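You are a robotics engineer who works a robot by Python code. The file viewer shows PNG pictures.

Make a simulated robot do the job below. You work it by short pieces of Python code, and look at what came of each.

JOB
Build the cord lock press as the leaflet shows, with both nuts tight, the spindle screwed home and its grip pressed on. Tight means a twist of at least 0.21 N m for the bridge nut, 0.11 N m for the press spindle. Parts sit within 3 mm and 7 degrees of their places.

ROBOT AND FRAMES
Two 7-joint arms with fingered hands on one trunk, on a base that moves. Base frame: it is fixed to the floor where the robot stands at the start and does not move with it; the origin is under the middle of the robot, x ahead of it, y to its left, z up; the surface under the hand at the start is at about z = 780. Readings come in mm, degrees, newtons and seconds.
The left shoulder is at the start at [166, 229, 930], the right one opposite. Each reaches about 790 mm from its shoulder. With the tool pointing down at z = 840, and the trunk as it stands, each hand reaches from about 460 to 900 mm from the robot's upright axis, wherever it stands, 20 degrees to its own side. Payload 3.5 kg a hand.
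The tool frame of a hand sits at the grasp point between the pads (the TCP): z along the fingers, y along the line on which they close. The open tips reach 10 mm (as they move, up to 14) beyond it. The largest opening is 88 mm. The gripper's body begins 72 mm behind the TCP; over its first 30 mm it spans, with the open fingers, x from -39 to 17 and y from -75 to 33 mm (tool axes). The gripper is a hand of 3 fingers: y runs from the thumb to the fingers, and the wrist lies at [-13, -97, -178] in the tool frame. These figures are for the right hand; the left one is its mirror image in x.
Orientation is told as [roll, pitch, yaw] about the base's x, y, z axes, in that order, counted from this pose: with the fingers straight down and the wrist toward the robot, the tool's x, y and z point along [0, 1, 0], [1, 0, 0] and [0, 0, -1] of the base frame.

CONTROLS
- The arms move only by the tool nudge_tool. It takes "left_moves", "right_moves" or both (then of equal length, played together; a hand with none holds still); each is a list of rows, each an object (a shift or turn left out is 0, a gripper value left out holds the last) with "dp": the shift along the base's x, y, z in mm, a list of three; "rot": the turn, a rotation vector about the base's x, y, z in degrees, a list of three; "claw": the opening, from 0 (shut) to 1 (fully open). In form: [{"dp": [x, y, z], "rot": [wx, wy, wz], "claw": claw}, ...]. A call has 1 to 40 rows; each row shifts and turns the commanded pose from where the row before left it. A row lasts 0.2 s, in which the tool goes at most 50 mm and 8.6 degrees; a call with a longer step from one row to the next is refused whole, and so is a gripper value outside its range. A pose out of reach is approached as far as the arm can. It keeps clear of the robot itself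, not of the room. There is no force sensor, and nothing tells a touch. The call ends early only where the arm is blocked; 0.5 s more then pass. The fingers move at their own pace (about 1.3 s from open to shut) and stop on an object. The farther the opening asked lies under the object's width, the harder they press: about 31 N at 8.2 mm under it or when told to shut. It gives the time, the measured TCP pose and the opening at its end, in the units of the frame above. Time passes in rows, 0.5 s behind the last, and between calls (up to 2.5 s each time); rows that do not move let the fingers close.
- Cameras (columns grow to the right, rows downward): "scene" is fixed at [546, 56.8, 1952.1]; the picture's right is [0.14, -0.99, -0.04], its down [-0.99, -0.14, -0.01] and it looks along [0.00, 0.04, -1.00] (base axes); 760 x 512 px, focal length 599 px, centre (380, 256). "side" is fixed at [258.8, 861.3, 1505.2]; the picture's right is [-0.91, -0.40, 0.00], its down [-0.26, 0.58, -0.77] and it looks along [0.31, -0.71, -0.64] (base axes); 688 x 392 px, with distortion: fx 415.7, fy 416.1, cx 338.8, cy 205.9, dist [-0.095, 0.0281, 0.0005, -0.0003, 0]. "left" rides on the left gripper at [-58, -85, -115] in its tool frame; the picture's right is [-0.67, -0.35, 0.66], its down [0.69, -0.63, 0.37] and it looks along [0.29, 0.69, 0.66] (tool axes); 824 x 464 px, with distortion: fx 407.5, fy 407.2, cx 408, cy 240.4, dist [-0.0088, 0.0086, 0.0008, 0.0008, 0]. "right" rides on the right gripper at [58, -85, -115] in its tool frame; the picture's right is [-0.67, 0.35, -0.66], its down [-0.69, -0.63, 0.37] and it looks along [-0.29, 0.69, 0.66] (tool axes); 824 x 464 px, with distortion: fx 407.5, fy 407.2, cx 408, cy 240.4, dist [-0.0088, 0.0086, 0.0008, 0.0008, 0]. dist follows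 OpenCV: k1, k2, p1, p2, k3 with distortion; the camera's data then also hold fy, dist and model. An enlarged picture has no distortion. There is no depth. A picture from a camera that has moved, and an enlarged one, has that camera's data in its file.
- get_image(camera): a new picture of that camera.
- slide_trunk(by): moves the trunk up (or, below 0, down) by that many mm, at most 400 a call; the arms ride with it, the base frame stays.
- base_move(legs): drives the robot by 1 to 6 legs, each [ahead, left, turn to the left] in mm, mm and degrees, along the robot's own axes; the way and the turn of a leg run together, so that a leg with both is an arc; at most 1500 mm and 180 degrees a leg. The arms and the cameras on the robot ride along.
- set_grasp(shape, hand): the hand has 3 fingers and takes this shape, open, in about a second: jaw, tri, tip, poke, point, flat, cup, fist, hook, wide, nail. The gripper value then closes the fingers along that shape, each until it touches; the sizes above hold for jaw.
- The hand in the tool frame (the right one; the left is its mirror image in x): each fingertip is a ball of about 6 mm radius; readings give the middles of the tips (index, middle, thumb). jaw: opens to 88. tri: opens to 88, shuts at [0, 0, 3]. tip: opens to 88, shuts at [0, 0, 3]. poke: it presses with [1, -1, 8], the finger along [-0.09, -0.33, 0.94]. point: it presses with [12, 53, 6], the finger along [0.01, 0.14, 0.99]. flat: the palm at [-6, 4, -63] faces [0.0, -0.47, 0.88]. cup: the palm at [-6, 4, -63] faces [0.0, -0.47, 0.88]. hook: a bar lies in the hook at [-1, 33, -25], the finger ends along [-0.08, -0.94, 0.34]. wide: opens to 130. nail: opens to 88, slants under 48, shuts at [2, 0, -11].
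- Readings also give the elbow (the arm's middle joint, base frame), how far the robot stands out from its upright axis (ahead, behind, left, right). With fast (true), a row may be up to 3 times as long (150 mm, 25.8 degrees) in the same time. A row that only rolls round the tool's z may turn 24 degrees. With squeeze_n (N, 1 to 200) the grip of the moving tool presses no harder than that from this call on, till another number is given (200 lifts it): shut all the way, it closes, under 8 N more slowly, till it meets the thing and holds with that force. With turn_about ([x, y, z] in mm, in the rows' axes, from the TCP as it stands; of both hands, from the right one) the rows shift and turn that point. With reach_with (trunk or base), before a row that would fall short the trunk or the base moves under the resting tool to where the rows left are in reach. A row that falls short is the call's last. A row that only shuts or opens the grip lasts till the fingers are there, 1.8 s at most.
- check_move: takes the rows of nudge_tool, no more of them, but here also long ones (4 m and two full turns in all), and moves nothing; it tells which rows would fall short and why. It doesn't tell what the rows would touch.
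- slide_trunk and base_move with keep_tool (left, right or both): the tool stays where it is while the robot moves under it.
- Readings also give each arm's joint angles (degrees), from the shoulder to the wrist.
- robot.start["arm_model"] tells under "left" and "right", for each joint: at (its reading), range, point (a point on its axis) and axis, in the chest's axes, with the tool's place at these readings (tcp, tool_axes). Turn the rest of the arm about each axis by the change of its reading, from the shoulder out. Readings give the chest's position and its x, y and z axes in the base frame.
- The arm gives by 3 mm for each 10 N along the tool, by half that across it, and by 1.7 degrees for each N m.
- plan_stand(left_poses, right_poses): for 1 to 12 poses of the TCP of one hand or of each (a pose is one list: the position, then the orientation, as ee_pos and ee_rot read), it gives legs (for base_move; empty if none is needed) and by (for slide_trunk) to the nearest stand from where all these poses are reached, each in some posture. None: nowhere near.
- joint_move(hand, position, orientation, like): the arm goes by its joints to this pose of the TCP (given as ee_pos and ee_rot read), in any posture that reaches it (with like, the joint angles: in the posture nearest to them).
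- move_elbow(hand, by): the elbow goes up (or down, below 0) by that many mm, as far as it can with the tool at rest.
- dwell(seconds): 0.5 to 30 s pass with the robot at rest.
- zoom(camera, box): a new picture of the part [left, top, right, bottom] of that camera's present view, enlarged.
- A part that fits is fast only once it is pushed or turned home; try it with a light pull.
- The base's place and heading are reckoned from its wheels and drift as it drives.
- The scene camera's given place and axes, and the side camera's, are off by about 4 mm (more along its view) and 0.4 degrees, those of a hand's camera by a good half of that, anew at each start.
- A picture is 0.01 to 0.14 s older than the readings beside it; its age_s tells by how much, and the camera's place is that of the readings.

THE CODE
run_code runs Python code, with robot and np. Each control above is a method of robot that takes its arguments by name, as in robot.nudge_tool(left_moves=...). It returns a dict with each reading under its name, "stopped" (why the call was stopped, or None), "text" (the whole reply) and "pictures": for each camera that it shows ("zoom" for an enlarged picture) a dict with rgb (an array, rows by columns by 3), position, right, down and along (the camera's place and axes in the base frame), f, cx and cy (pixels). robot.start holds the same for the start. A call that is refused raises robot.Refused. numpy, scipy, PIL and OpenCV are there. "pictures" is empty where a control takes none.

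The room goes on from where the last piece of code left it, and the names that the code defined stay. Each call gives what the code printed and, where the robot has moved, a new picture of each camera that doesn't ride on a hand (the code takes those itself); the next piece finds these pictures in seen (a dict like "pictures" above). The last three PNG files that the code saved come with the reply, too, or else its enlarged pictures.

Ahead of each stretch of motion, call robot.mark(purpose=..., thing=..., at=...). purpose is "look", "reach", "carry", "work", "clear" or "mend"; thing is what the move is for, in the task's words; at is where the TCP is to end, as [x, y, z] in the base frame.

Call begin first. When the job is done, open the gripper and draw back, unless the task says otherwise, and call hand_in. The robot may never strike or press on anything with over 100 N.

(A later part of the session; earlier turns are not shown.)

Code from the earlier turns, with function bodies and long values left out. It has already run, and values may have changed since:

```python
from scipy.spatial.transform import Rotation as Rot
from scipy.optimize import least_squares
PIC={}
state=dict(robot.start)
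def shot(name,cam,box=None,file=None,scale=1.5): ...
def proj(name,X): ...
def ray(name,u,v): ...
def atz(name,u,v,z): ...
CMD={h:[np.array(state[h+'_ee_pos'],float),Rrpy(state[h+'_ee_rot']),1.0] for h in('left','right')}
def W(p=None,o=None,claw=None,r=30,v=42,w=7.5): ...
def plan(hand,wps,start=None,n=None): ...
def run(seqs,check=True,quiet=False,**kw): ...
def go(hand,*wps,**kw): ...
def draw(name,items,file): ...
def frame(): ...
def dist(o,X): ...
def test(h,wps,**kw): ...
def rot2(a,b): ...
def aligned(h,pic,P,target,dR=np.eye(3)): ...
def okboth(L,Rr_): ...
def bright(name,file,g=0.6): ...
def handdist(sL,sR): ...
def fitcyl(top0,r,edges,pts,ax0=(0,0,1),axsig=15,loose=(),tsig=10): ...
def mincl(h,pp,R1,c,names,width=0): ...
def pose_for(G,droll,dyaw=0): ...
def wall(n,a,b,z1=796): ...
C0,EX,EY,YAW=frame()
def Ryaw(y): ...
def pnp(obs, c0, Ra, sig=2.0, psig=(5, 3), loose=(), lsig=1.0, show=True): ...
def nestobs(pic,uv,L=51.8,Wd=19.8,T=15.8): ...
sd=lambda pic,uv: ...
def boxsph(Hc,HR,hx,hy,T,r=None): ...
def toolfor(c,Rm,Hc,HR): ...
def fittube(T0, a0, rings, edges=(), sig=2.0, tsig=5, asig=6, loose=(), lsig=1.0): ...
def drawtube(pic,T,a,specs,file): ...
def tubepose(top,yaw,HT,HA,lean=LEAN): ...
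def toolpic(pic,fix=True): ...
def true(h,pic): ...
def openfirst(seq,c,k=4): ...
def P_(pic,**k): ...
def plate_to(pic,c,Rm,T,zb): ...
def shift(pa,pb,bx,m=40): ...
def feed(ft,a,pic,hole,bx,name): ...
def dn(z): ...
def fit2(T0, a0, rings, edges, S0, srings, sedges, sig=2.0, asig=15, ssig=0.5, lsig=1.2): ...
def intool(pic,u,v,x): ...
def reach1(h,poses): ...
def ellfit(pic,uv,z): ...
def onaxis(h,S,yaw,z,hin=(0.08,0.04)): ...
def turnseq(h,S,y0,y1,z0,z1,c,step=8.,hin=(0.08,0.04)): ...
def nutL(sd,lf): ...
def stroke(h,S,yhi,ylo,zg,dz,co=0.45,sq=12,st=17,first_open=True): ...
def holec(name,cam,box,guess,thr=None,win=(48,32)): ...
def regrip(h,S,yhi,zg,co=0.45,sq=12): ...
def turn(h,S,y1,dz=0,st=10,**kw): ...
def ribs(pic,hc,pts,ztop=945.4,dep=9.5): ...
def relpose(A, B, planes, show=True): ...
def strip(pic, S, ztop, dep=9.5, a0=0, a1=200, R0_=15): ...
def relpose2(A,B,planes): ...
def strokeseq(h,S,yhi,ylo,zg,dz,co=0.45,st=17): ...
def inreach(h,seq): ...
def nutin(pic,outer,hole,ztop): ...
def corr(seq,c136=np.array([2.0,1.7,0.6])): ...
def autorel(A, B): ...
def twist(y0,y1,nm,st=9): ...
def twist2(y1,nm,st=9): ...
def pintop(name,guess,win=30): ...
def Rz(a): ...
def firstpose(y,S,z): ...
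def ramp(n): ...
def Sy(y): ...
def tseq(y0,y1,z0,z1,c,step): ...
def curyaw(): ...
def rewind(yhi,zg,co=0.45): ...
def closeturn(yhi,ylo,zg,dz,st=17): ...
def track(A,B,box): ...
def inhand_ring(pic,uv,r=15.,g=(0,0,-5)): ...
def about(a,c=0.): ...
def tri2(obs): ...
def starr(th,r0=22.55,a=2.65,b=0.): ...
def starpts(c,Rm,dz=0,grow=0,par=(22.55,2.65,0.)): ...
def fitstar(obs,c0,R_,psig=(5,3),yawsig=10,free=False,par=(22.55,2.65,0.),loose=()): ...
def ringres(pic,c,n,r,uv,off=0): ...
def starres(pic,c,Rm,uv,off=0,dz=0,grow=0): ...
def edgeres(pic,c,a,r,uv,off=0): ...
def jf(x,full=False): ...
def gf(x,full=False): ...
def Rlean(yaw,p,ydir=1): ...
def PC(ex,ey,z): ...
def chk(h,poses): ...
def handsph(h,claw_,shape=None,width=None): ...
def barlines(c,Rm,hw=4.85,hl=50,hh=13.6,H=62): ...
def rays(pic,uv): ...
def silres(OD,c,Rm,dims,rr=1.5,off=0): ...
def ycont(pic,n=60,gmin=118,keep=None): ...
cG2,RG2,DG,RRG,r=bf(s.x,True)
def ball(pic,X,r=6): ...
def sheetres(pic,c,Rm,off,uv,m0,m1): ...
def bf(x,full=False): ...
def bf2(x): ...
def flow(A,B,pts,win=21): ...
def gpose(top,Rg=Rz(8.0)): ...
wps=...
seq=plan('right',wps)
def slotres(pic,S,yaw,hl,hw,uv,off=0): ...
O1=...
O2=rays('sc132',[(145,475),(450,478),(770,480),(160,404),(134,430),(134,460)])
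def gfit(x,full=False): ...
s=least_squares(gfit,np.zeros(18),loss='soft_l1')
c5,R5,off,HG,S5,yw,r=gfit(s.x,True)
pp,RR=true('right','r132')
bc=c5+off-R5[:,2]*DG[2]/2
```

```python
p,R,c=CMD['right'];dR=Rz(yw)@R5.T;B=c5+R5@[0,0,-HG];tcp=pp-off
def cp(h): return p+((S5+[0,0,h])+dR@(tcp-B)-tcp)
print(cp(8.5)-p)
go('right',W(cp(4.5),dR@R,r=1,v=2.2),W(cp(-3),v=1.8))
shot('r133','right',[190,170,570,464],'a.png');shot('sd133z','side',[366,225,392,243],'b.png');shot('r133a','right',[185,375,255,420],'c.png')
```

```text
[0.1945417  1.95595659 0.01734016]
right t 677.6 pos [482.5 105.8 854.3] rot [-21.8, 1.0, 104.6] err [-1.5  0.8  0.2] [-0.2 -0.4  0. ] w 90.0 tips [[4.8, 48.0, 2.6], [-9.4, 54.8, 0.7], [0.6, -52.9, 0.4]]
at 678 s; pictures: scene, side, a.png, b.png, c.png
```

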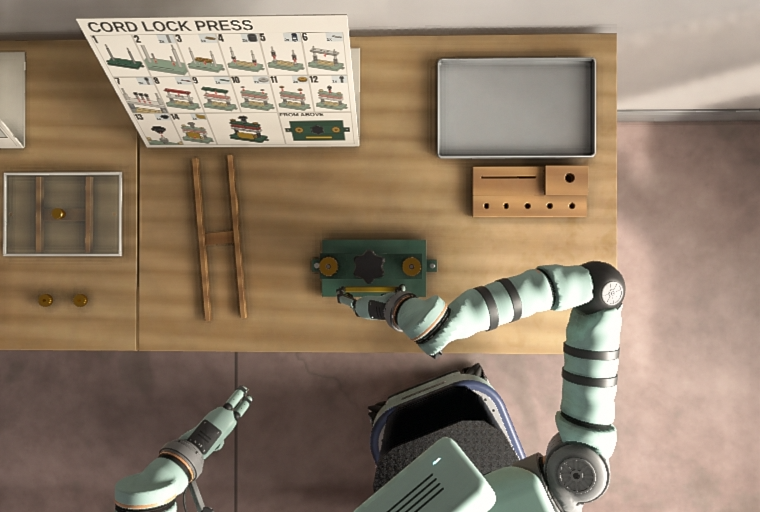

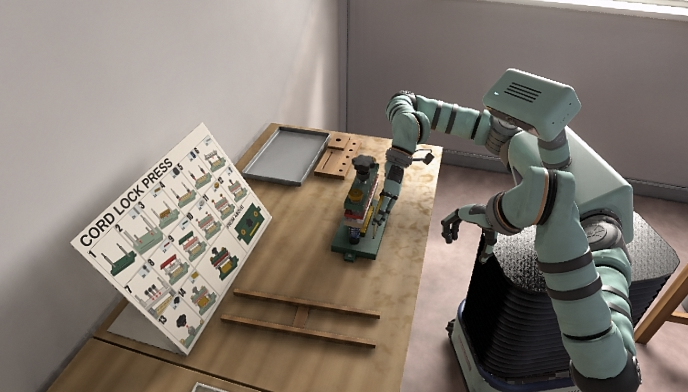

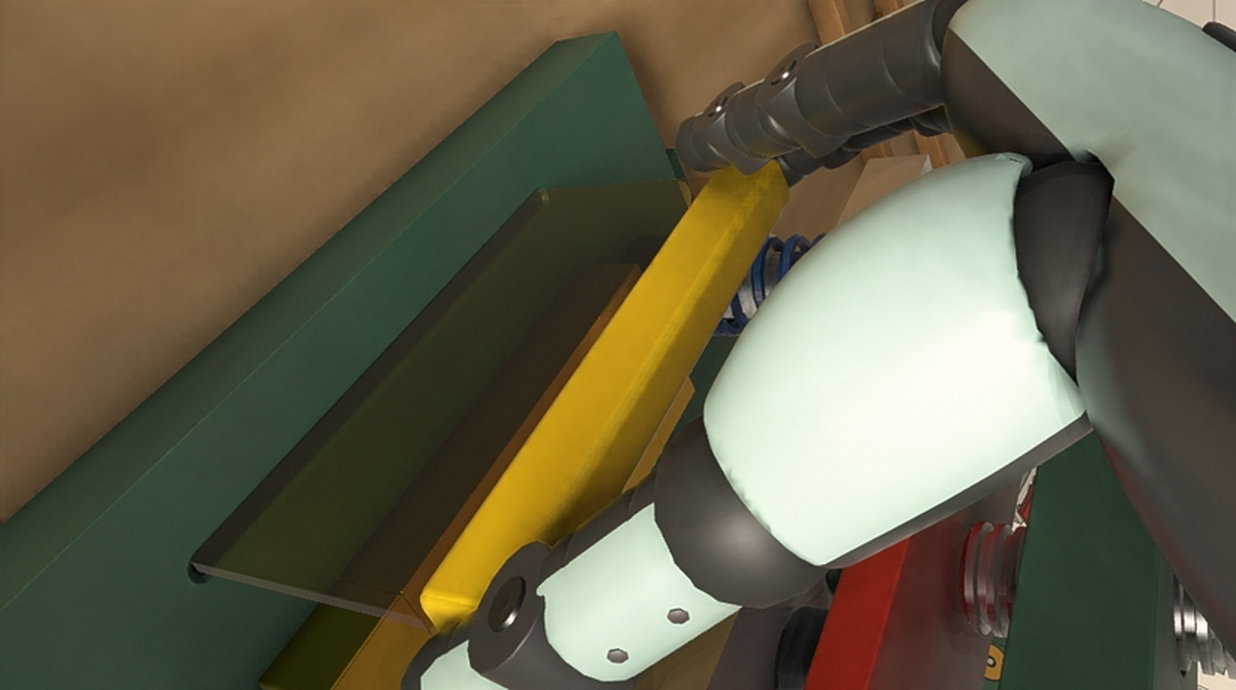

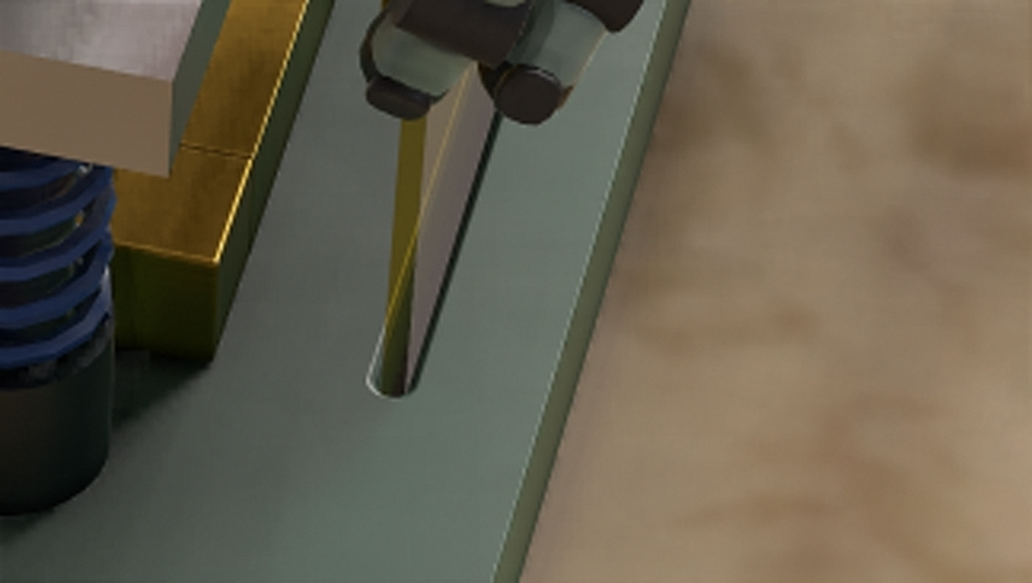

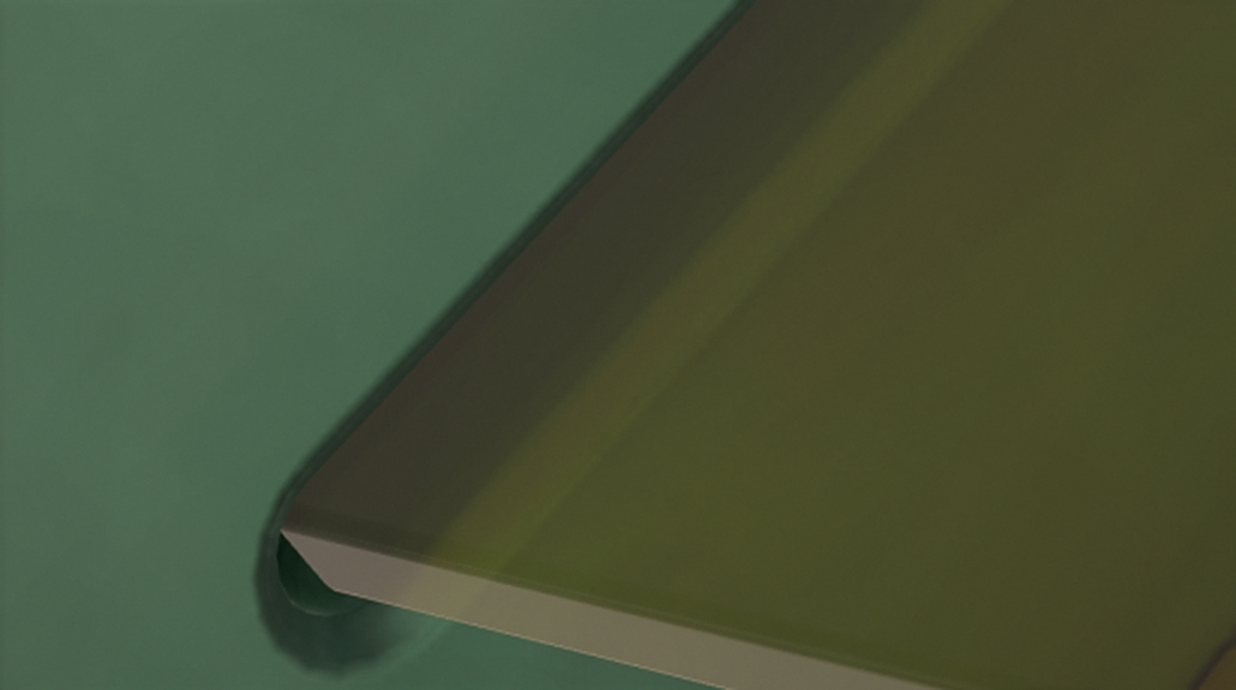

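```python
p,R,c=CMD['right']
shot('sd133','side',[350,180,410,245])
go('right',W(p+[0,0,-8],v=2))
shot('r134','right',[190,170,570,464],'a.png');shot('sd134','side',[350,180,410,245],'b.png');shot('sc134','scene',[335,262,425,308],'c.png')
```

```text
right t 679.0 pos [481.7 105.1 847.7] rot [-21.8, 1.0, 104.6] err [-2.3  0.1  1.6] [-0.2 -0.4  0. ] w 90.0 tips [[4.8, 48.0, 2.6], [-9.4, 54.8, 0.7], [0.6, -52.9, 0.4]]
at 679 s; pictures: scene, side, a.png, b.png, c.png
```

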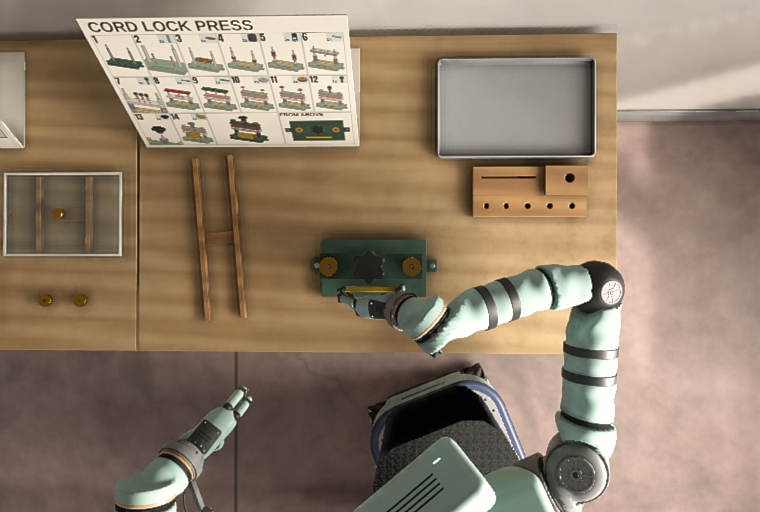

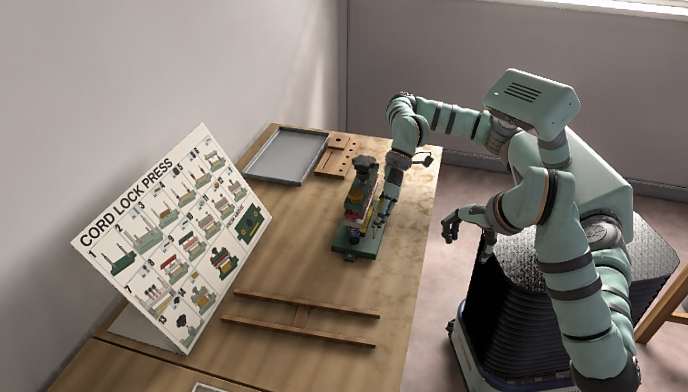

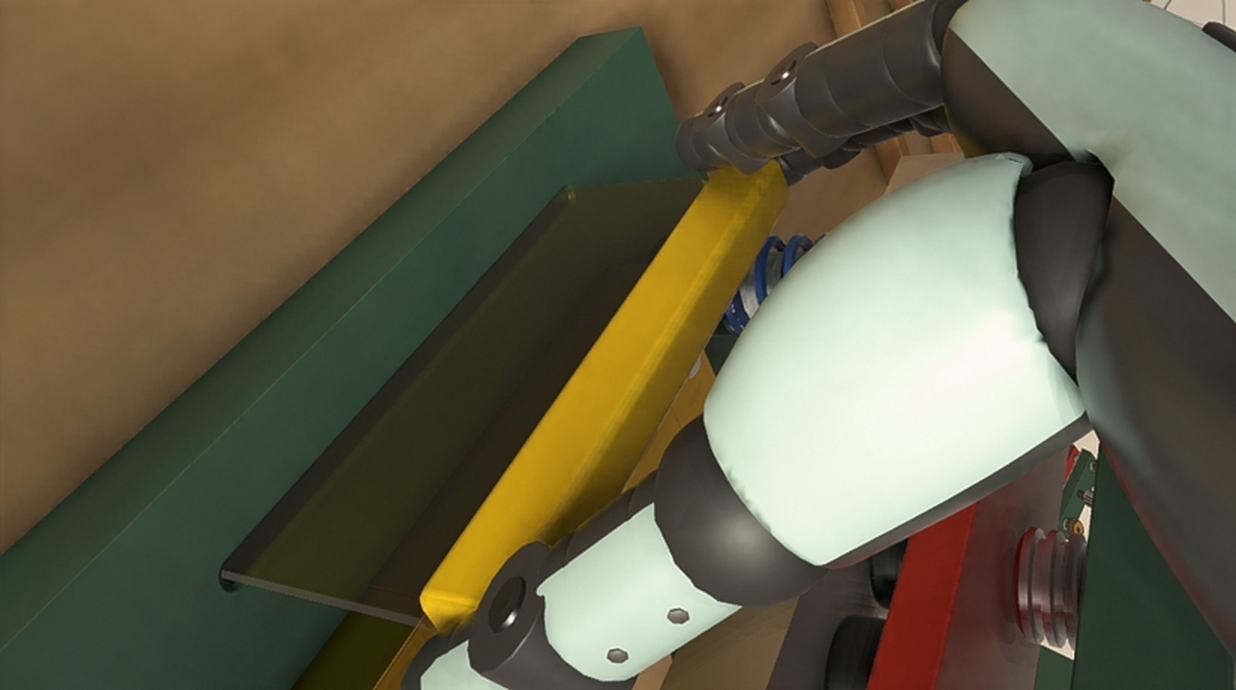

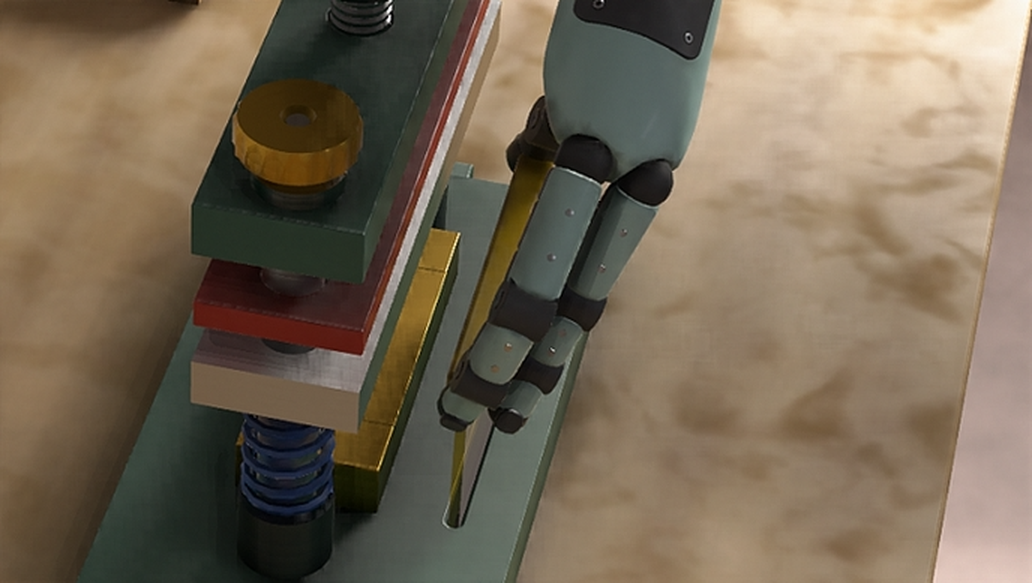

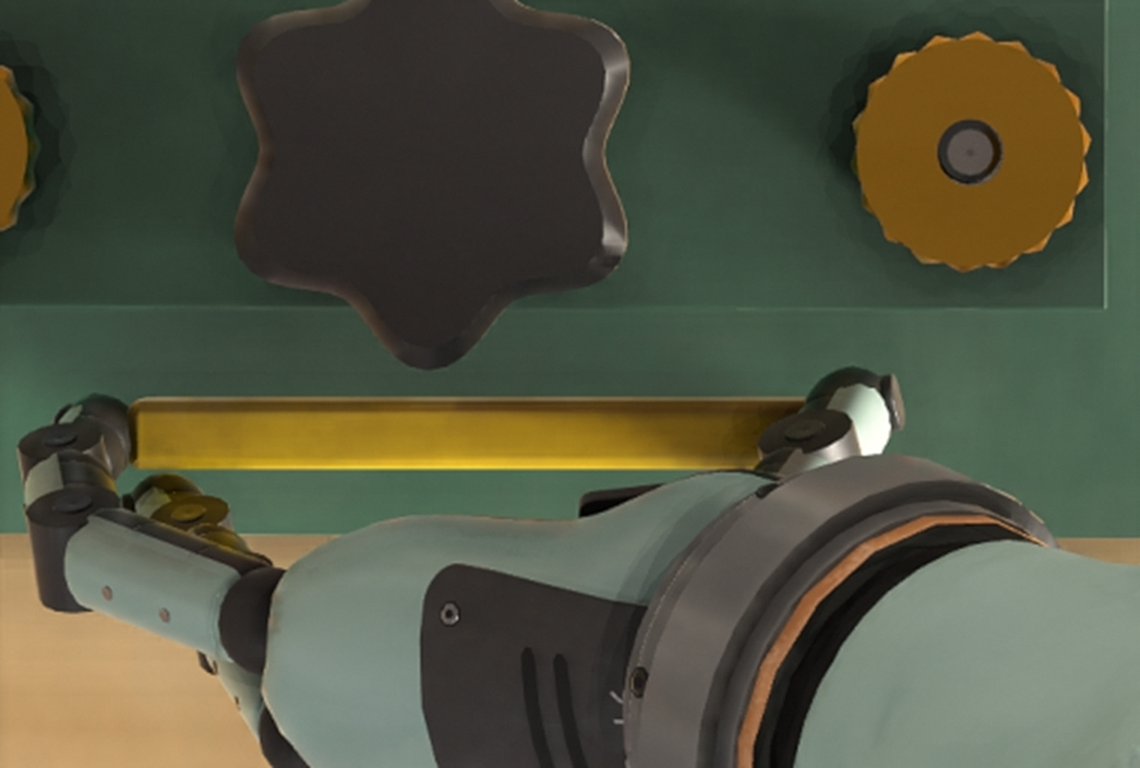

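```python
print('hand',track('sd133','sd134',(470,230,600,380)),proj('sd134',np.array([PC(-45,50,875),PC(-45,50,867)])))
p,R,c=CMD['right']
go('right',W(p+[0,0,-3],v=1.5))
shot('r135','right',[190,170,570,464],'a.png');shot('sd135','side',[350,180,410,245],'b.png')
print('hand',track('sd134','sd135',(470,250,600,400)),'bar end',track('sd134','sd135',(505,130,550,200)))
```

```text
hand (np.float64(-3.4), np.float64(23.3), 0.94) [[478.67431127 314.63352153]
 [476.94983434 337.9515038 ]]
right t 679.8 pos [481.4 104.7 843.2] rot [-21.9, 1.0, 104.6] err [-2.6 -0.3  0.1] [-0.2 -0.5  0. ] w 90.0 tips [[4.8, 48.0, 2.6], [-9.4, 54.8, 0.7], [-0.6, -53.7, 0.4]]
hand (np.float64(-1.4), np.float64(6.9), 0.96) bar end (np.float64(-0.9), np.float64(6.3), 0.97)
at 680 s; pictures: scene, side, a.png, b.png
```

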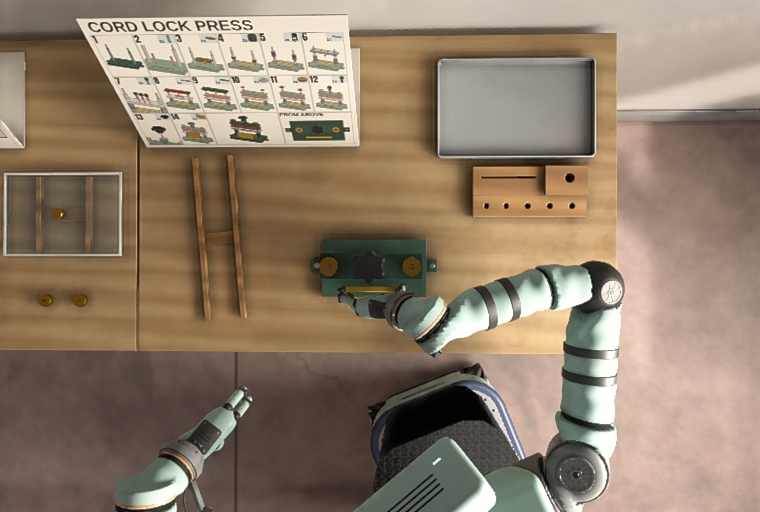

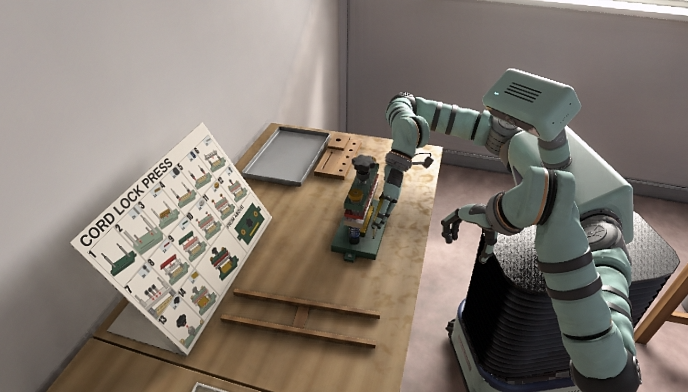

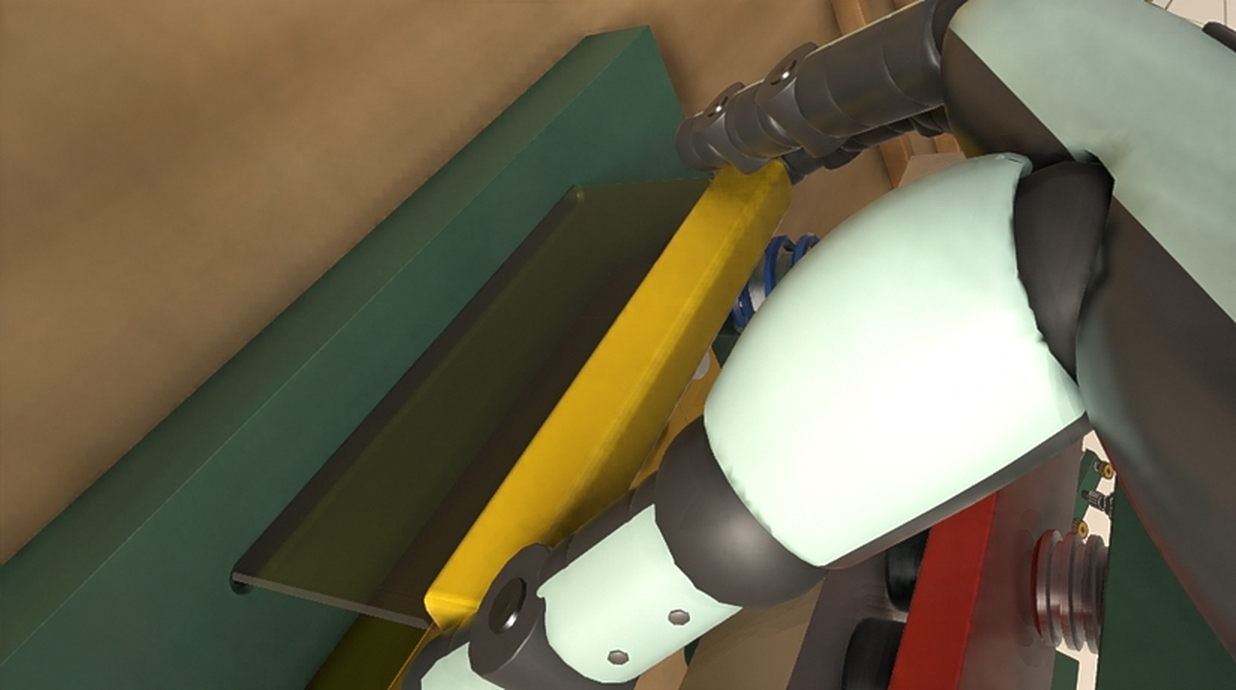

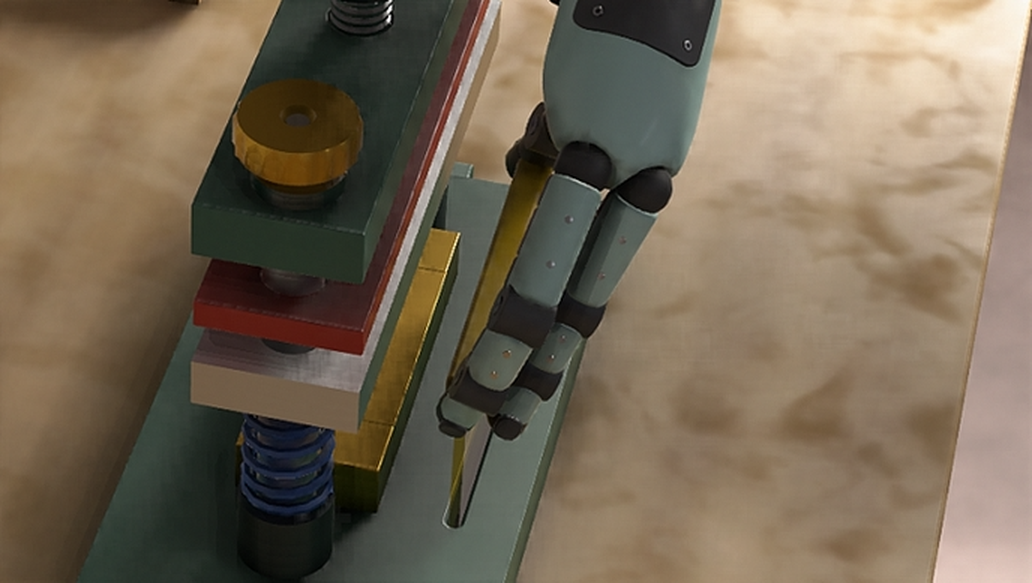

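```python
p,R,c=CMD['right']
shot('sc135','scene',[335,262,425,308])
robot.mark(purpose='work',thing='guard',at=[482,105,842])
go('right',W(p+[0,0,-3],v=1.5))
shot('r136','right',[190,170,570,464],'a.png');shot('sd136','side',[350,180,410,245],'b.png');shot('sc136','scene',[335,262,425,308],'c.png')
print('hand',track('sd135','sd136',(470,250,600,400)))
```

```text
right t 680.7 pos [482.1 105.6 841.3] rot [-21.7, 1.1, 104.6] err [-1.9  0.6  1.2] [-0.3 -0.3  0. ] w 89.9 tips [[4.8, 48.0, 2.6], [-9.4, 54.8, 0.7], [-0.6, -53.8, 0.7]]
hand (np.float64(-1.5), np.float64(7.8), 0.95)
at 681 s; pictures: scene, side, a.png, b.png, c.png
```

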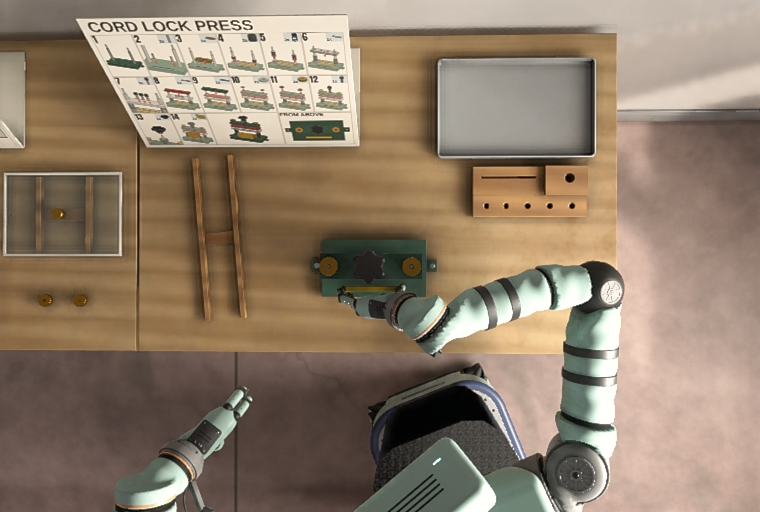

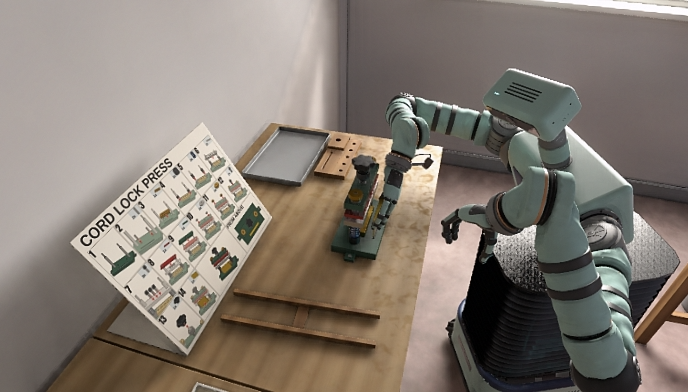

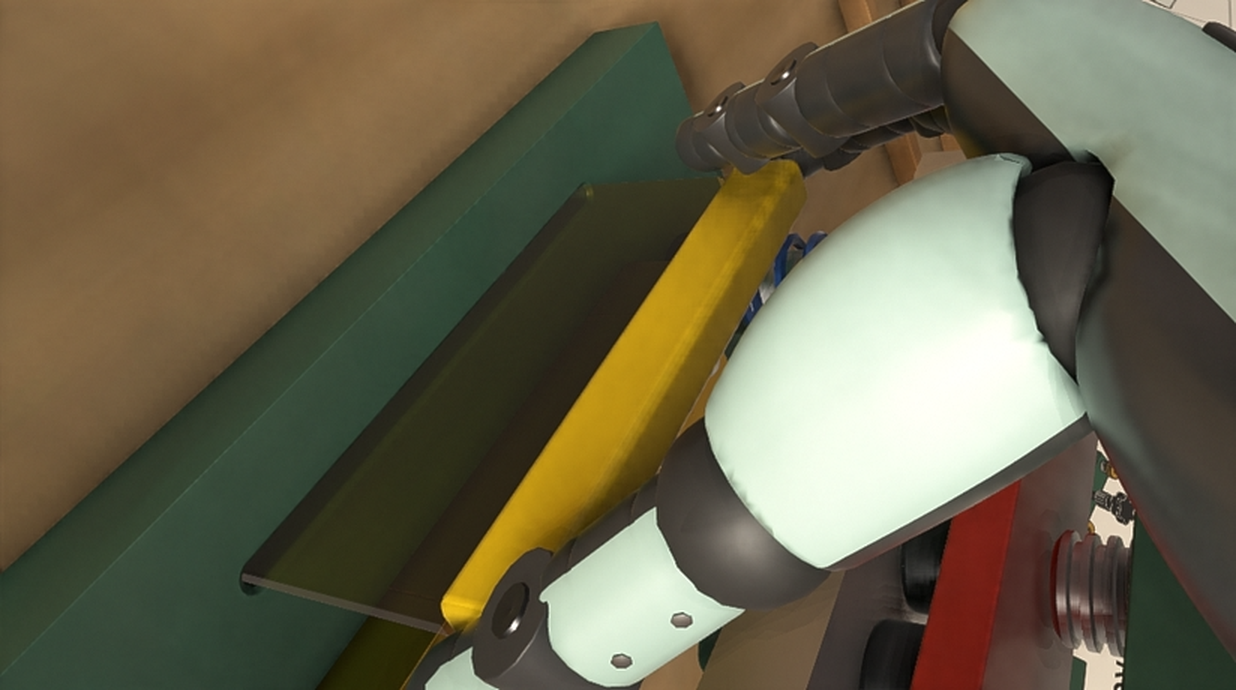

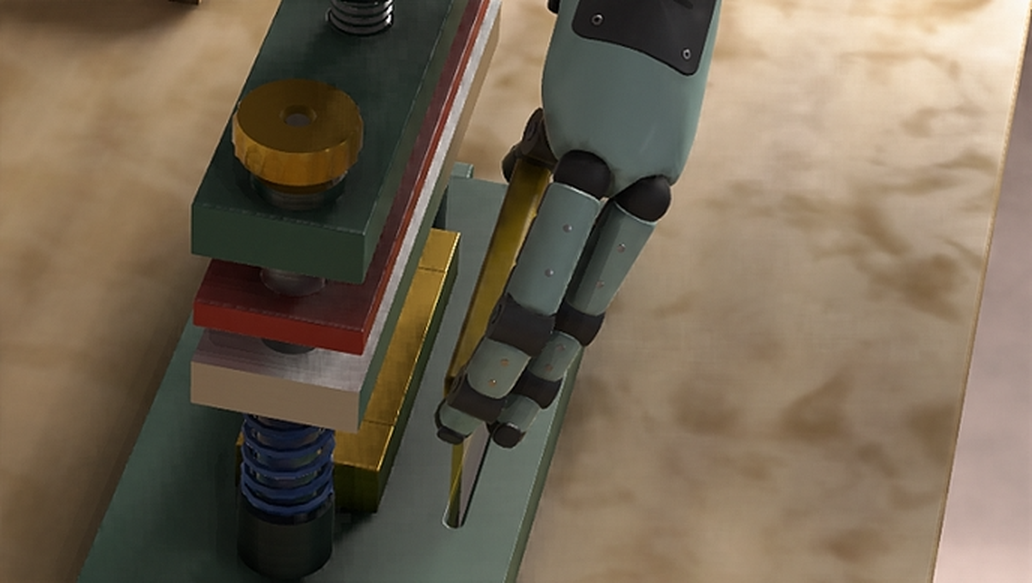

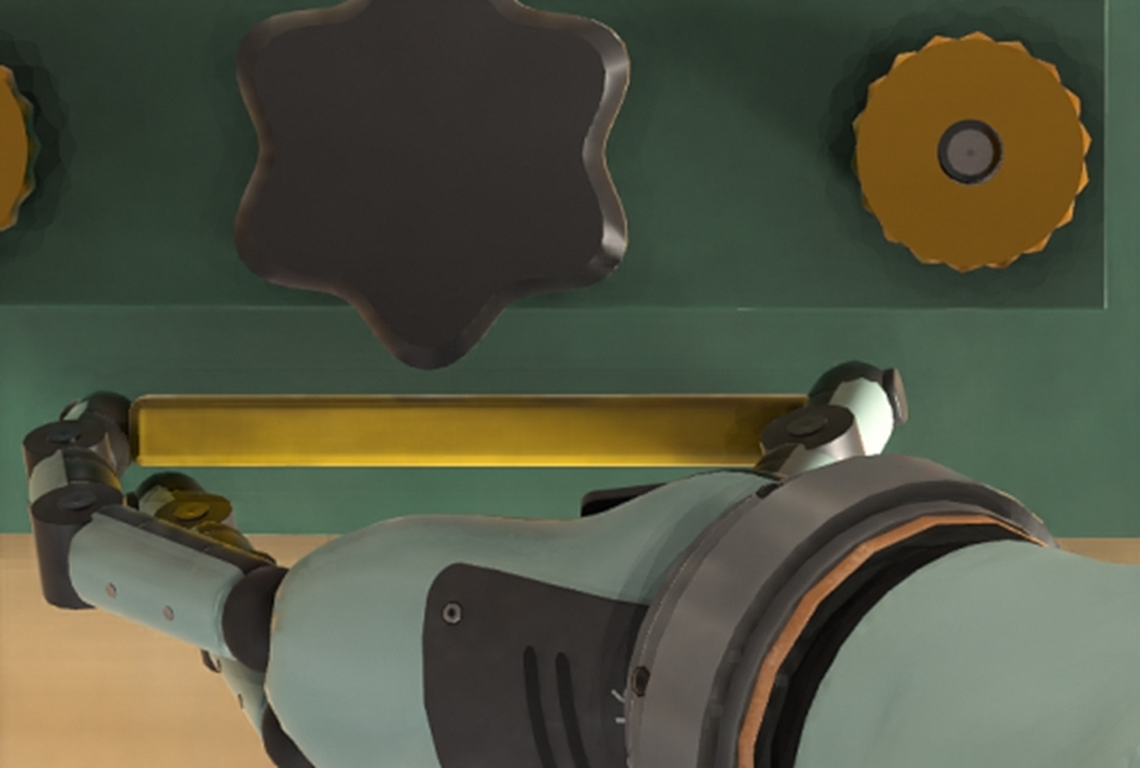

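```python
L=[(np.array([PC(-42.1+e,-50.6,799-d) for e in(-1.7,1.7)]),(255,0,0) if d%10==0 else (255,255,0)) for d in(0,5,10,15,20)]
draw('sd118s',L,'a.png')
from PIL import Image
im=Image.open('a.png').crop((480,70,700,300));a=np.asarray(im).astype(float);Image.fromarray(np.clip((a/140)**0.6*255,0,255).astype('uint8')).resize((880,920),Image.BICUBIC).save('a.png')
for d in(0,5,10,13,15,20):print(d,proj('sd118s',PC(-42.1,-50.6,799-d)))
shot('sc137l','scene',[215,108,290,148],'b.png');shot('sc137m','scene',[128,108,215,148],'c.png')
```

```text
0 [[608.6319403  102.86225769]]
5 [[607.04966551 121.65507042]]
10 [[605.4765624  140.33895036]]
13 [[604.53706982 151.49738391]]
15 [[603.91255145 158.91484192]]
20 [[602.35755406 177.38367861]]
at 681 s; pictures: a.png, b.png, c.png
```

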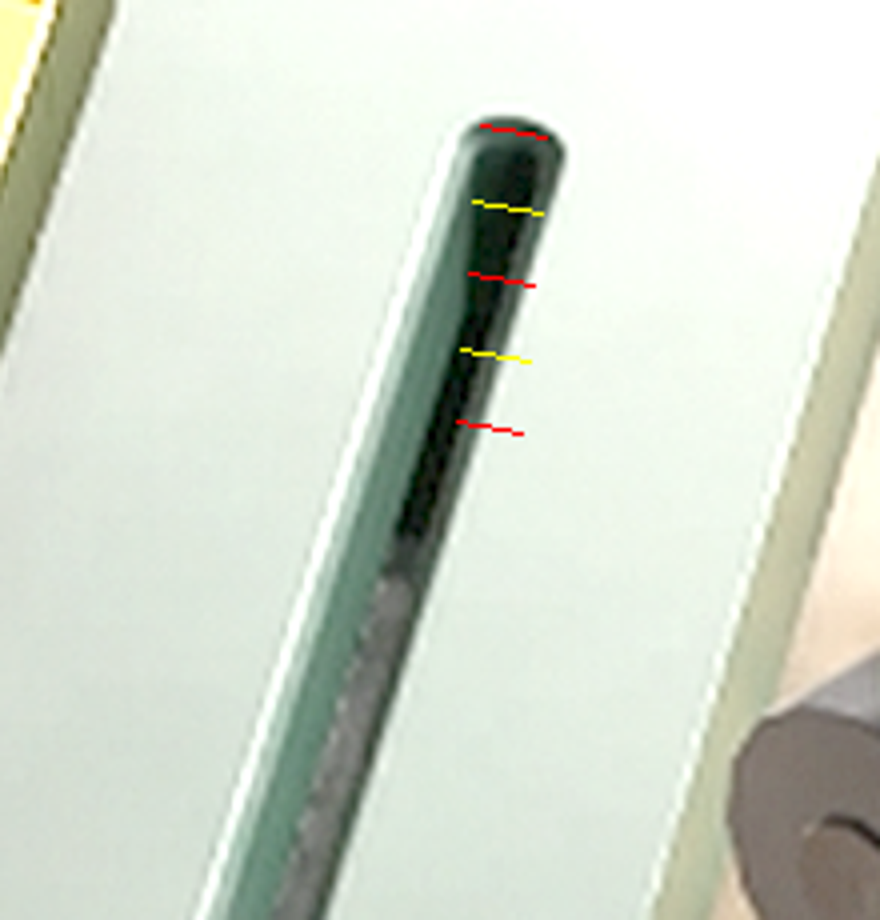

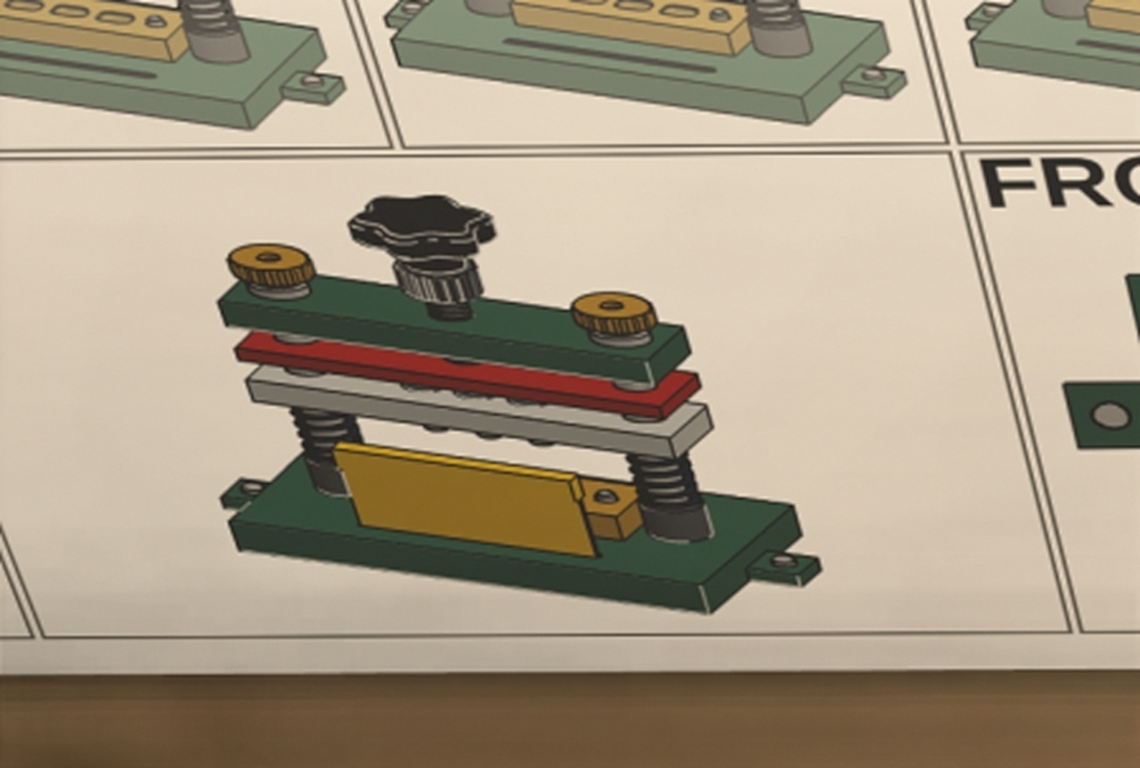

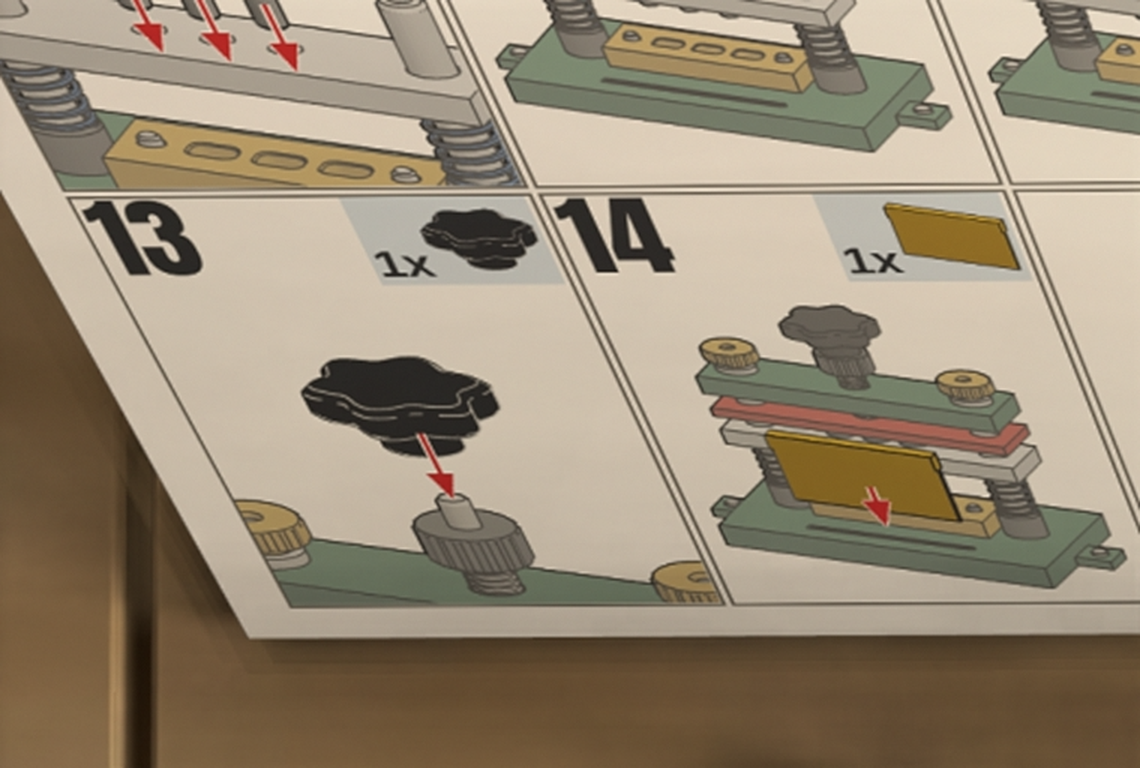

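```python
p,R,c=CMD['right']
go('right',W(p+[0,0,3.5],v=1.8))
shot('r138','right',[190,170,570,464],'a.png');shot('sd138','side',[350,180,410,245],'b.png')
print('hand',track('sd136','sd138',(470,250,600,400)))
```

```text
right t 681.8 pos [482.7 105.6 844.2] rot [-21.8, 0.8, 104.6] err [-1.3  0.6  0.6] [-0.  -0.3  0. ] w 82.4 tips [[5.2, 46.6, 3.0], [-8.6, 53.0, 1.5], [-0.3, -50.9, 1.2]]
hand (np.float64(0.0), np.float64(-6.2), 0.96)
at 682 s; pictures: scene, side, a.png, b.png
```

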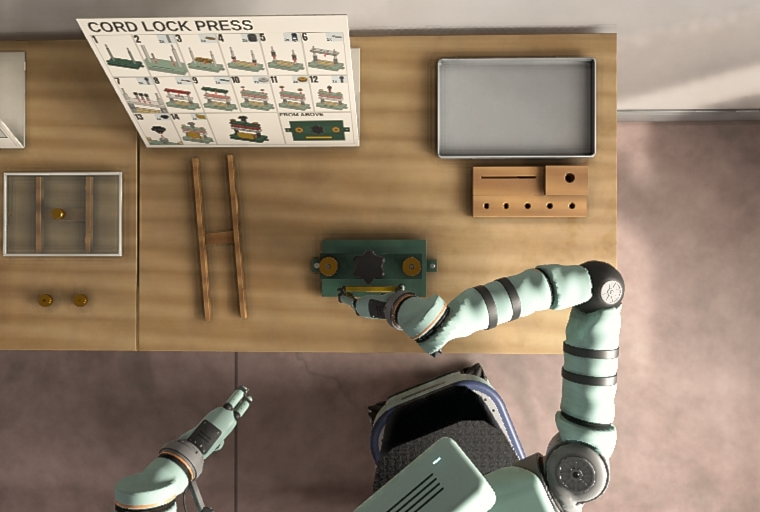

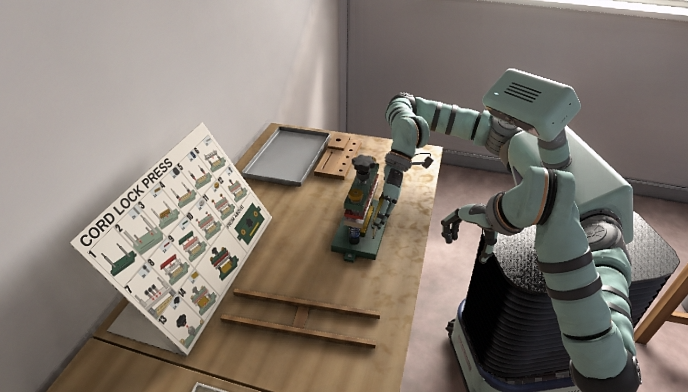

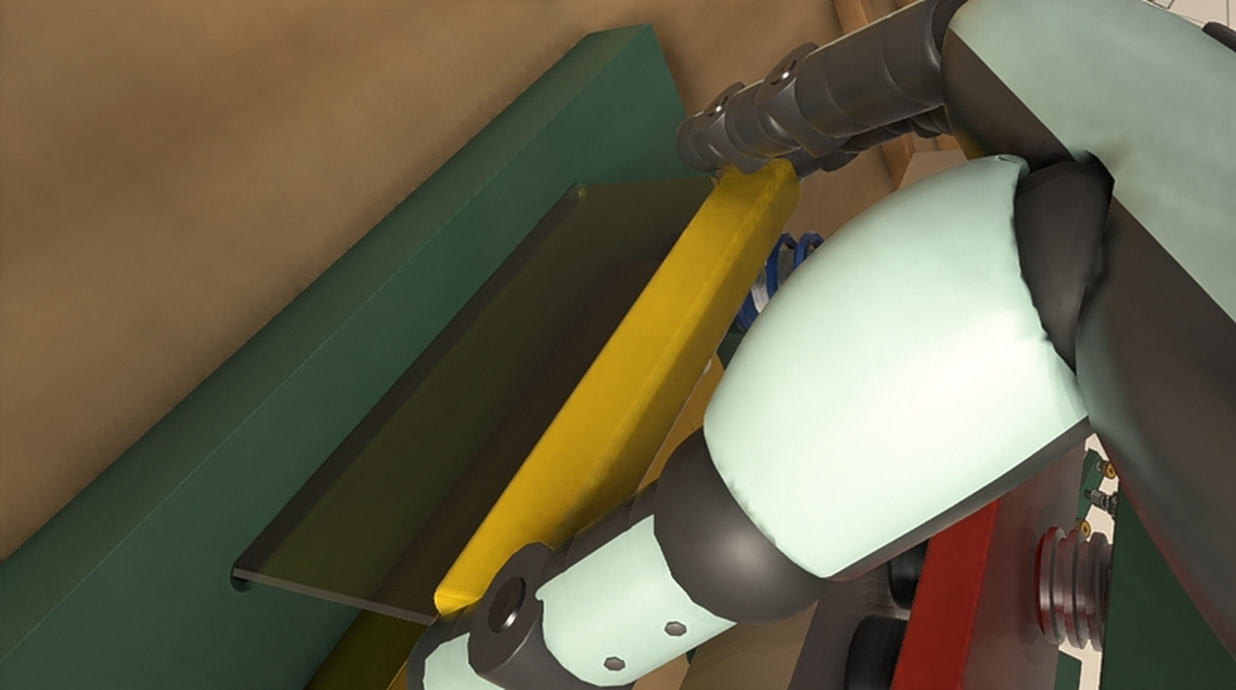

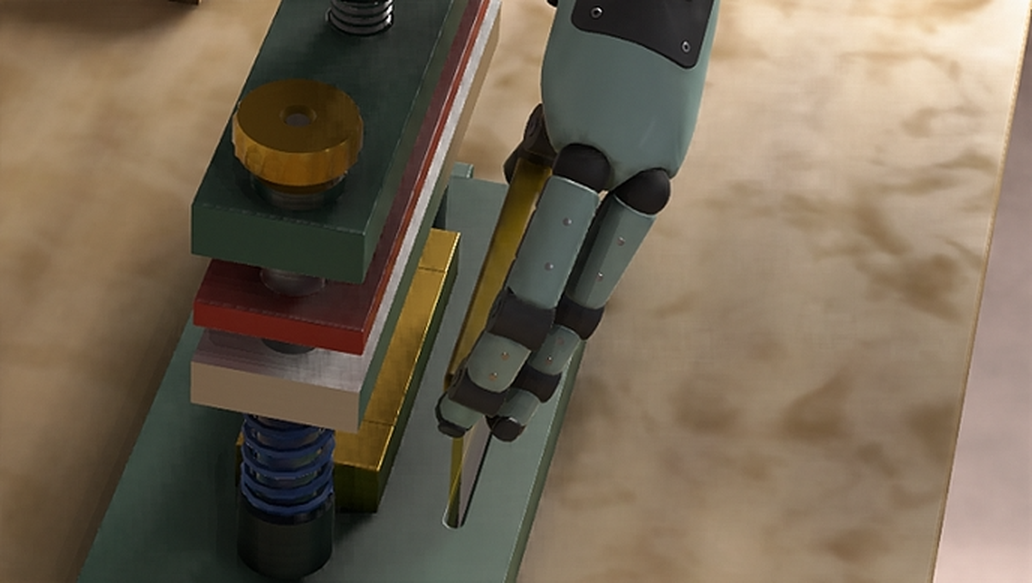

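```python
from PIL import Image
def crop(n,b,k=4,g=0.7):
    s=PIC[n]['scale'];a=np.asarray(PIC[n]['rgb']).astype(float);a=np.clip((a/200)**g*255,0,255).astype('uint8');im=Image.fromarray(a).resize((int(a.shape[1]*s),int(a.shape[0]*s)),Image.BICUBIC).crop(b);return im.resize((im.width*k,im.height*k),Image.BICUBIC)
def row(ims,f):
    W_=sum(i.width for i in ims);o=Image.new('RGB',(W_,ims[0].height));x=0
    for i in ims:o.paste(i,(x,0));x+=i.width
    o.save(f)
row([crop(n,(430,330,490,450),5) for n in('sd134','sd135','sd136','sd138')],'a.png')
row([crop(n,(495,120,565,220),4) for n in('sd134','sd135','sd136','sd138')],'b.png')
def gh(pic,slotpts,basepts,rc):
    uv=ycont(pic,140,gmin=100,keep=lambda q:((q[:,0]<720)&(q[:,1]>190)&(q[:,1]<600)&(q[:,0]<735-(q[:,1]-165)*0.62)&(q[:,0]>700-(q[:,1]-165)*0.70)))
    O=rays(pic,np.vstack([uv,rc]))
    def f(x):
        Rm=Rz(yw)@Rot.from_rotvec([0,np.radians(x[4]),0]).as_matrix();c=S5+Rm@[0,0,50+x[3]]+x[5]*EY
        return np.r_[silres(O,c,Rm,DG,RRG,x[:3])/.2,slotres(pic,S5,yw,51.8,2.9,slotpts,x[:3])/.2,np.concatenate([(proj(pic,X+x[:3])[0]-q)/1.0 for X,q in basepts]),x[:3]/3,x[4]/2,x[5]/.4]
    s=least_squares(f,np.zeros(6),loss='soft_l1');print(pic,len(uv),s.x.round(2),np.sqrt(np.diag(np.linalg.inv(s.jac.T@s.jac))).round(2))
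Xc=atz('r132',583,33,799+off[2])-off;Xb=Xc.copy();Xb[2]=781;Xb=atz('r132',524,42,799)
o_,d_=ray('r132',524,42);t_=((Xc+off-o_)[:2]@d_[:2])/(d_[:2]@d_[:2]);Xb=o_+t_*d_-off;print(Xc,Xb)
gh('r134',[(219,577),(224,589),(233,591),(566,186),(400,371)],[(Xc,(641,26)),(Xb,(579,36))],[(420,600),(788,187),(783,165),(740,285),(690,375)])
gh('r135',[(230,579),(235,591),(244,593),(575,185),(400,383)],[(Xc,(650,25)),(Xb,(587,35))],[(424,602),(792,188),(787,166),(740,292),(690,383)])
gh('r136',[(239,580),(244,592),(253,594),(585,182),(400,393)],[(Xc,(658,22)),(Xb,(594,32))],[(441,608),(806,195),(799,167),(755,294),(700,398)])
gh('r138',[(230,575),(235,588),(244,590),(576,183),(400,381)],[(Xc,(651,23)),(Xb,(588,33))],[(434,598),(801,190),(795,165),(750,290),(700,382)])
```

```text
[453.35883678 201.8858574  799.        ] [452.84794718 201.99332445 778.68519306]
r134 64 [-0.73  0.64  1.91  3.56 -0.26  0.17] [0.24 0.25 0.39 0.51 0.52 0.34]
r135 62 [-1.89  0.45  1.34  1.63 -0.24  0.04] [0.19 0.26 0.37 0.46 0.49 0.33]
r136 55 [-0.91  1.23  2.18  1.61  0.95  0.03] [0.19 0.27 0.36 0.42 0.47 0.33]
r138 62 [ 0.85  1.5   0.7   3.05 -0.06  0.04] [0.19 0.27 0.37 0.46 0.48 0.34]
at 682 s; pictures: a.png, b.png
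```

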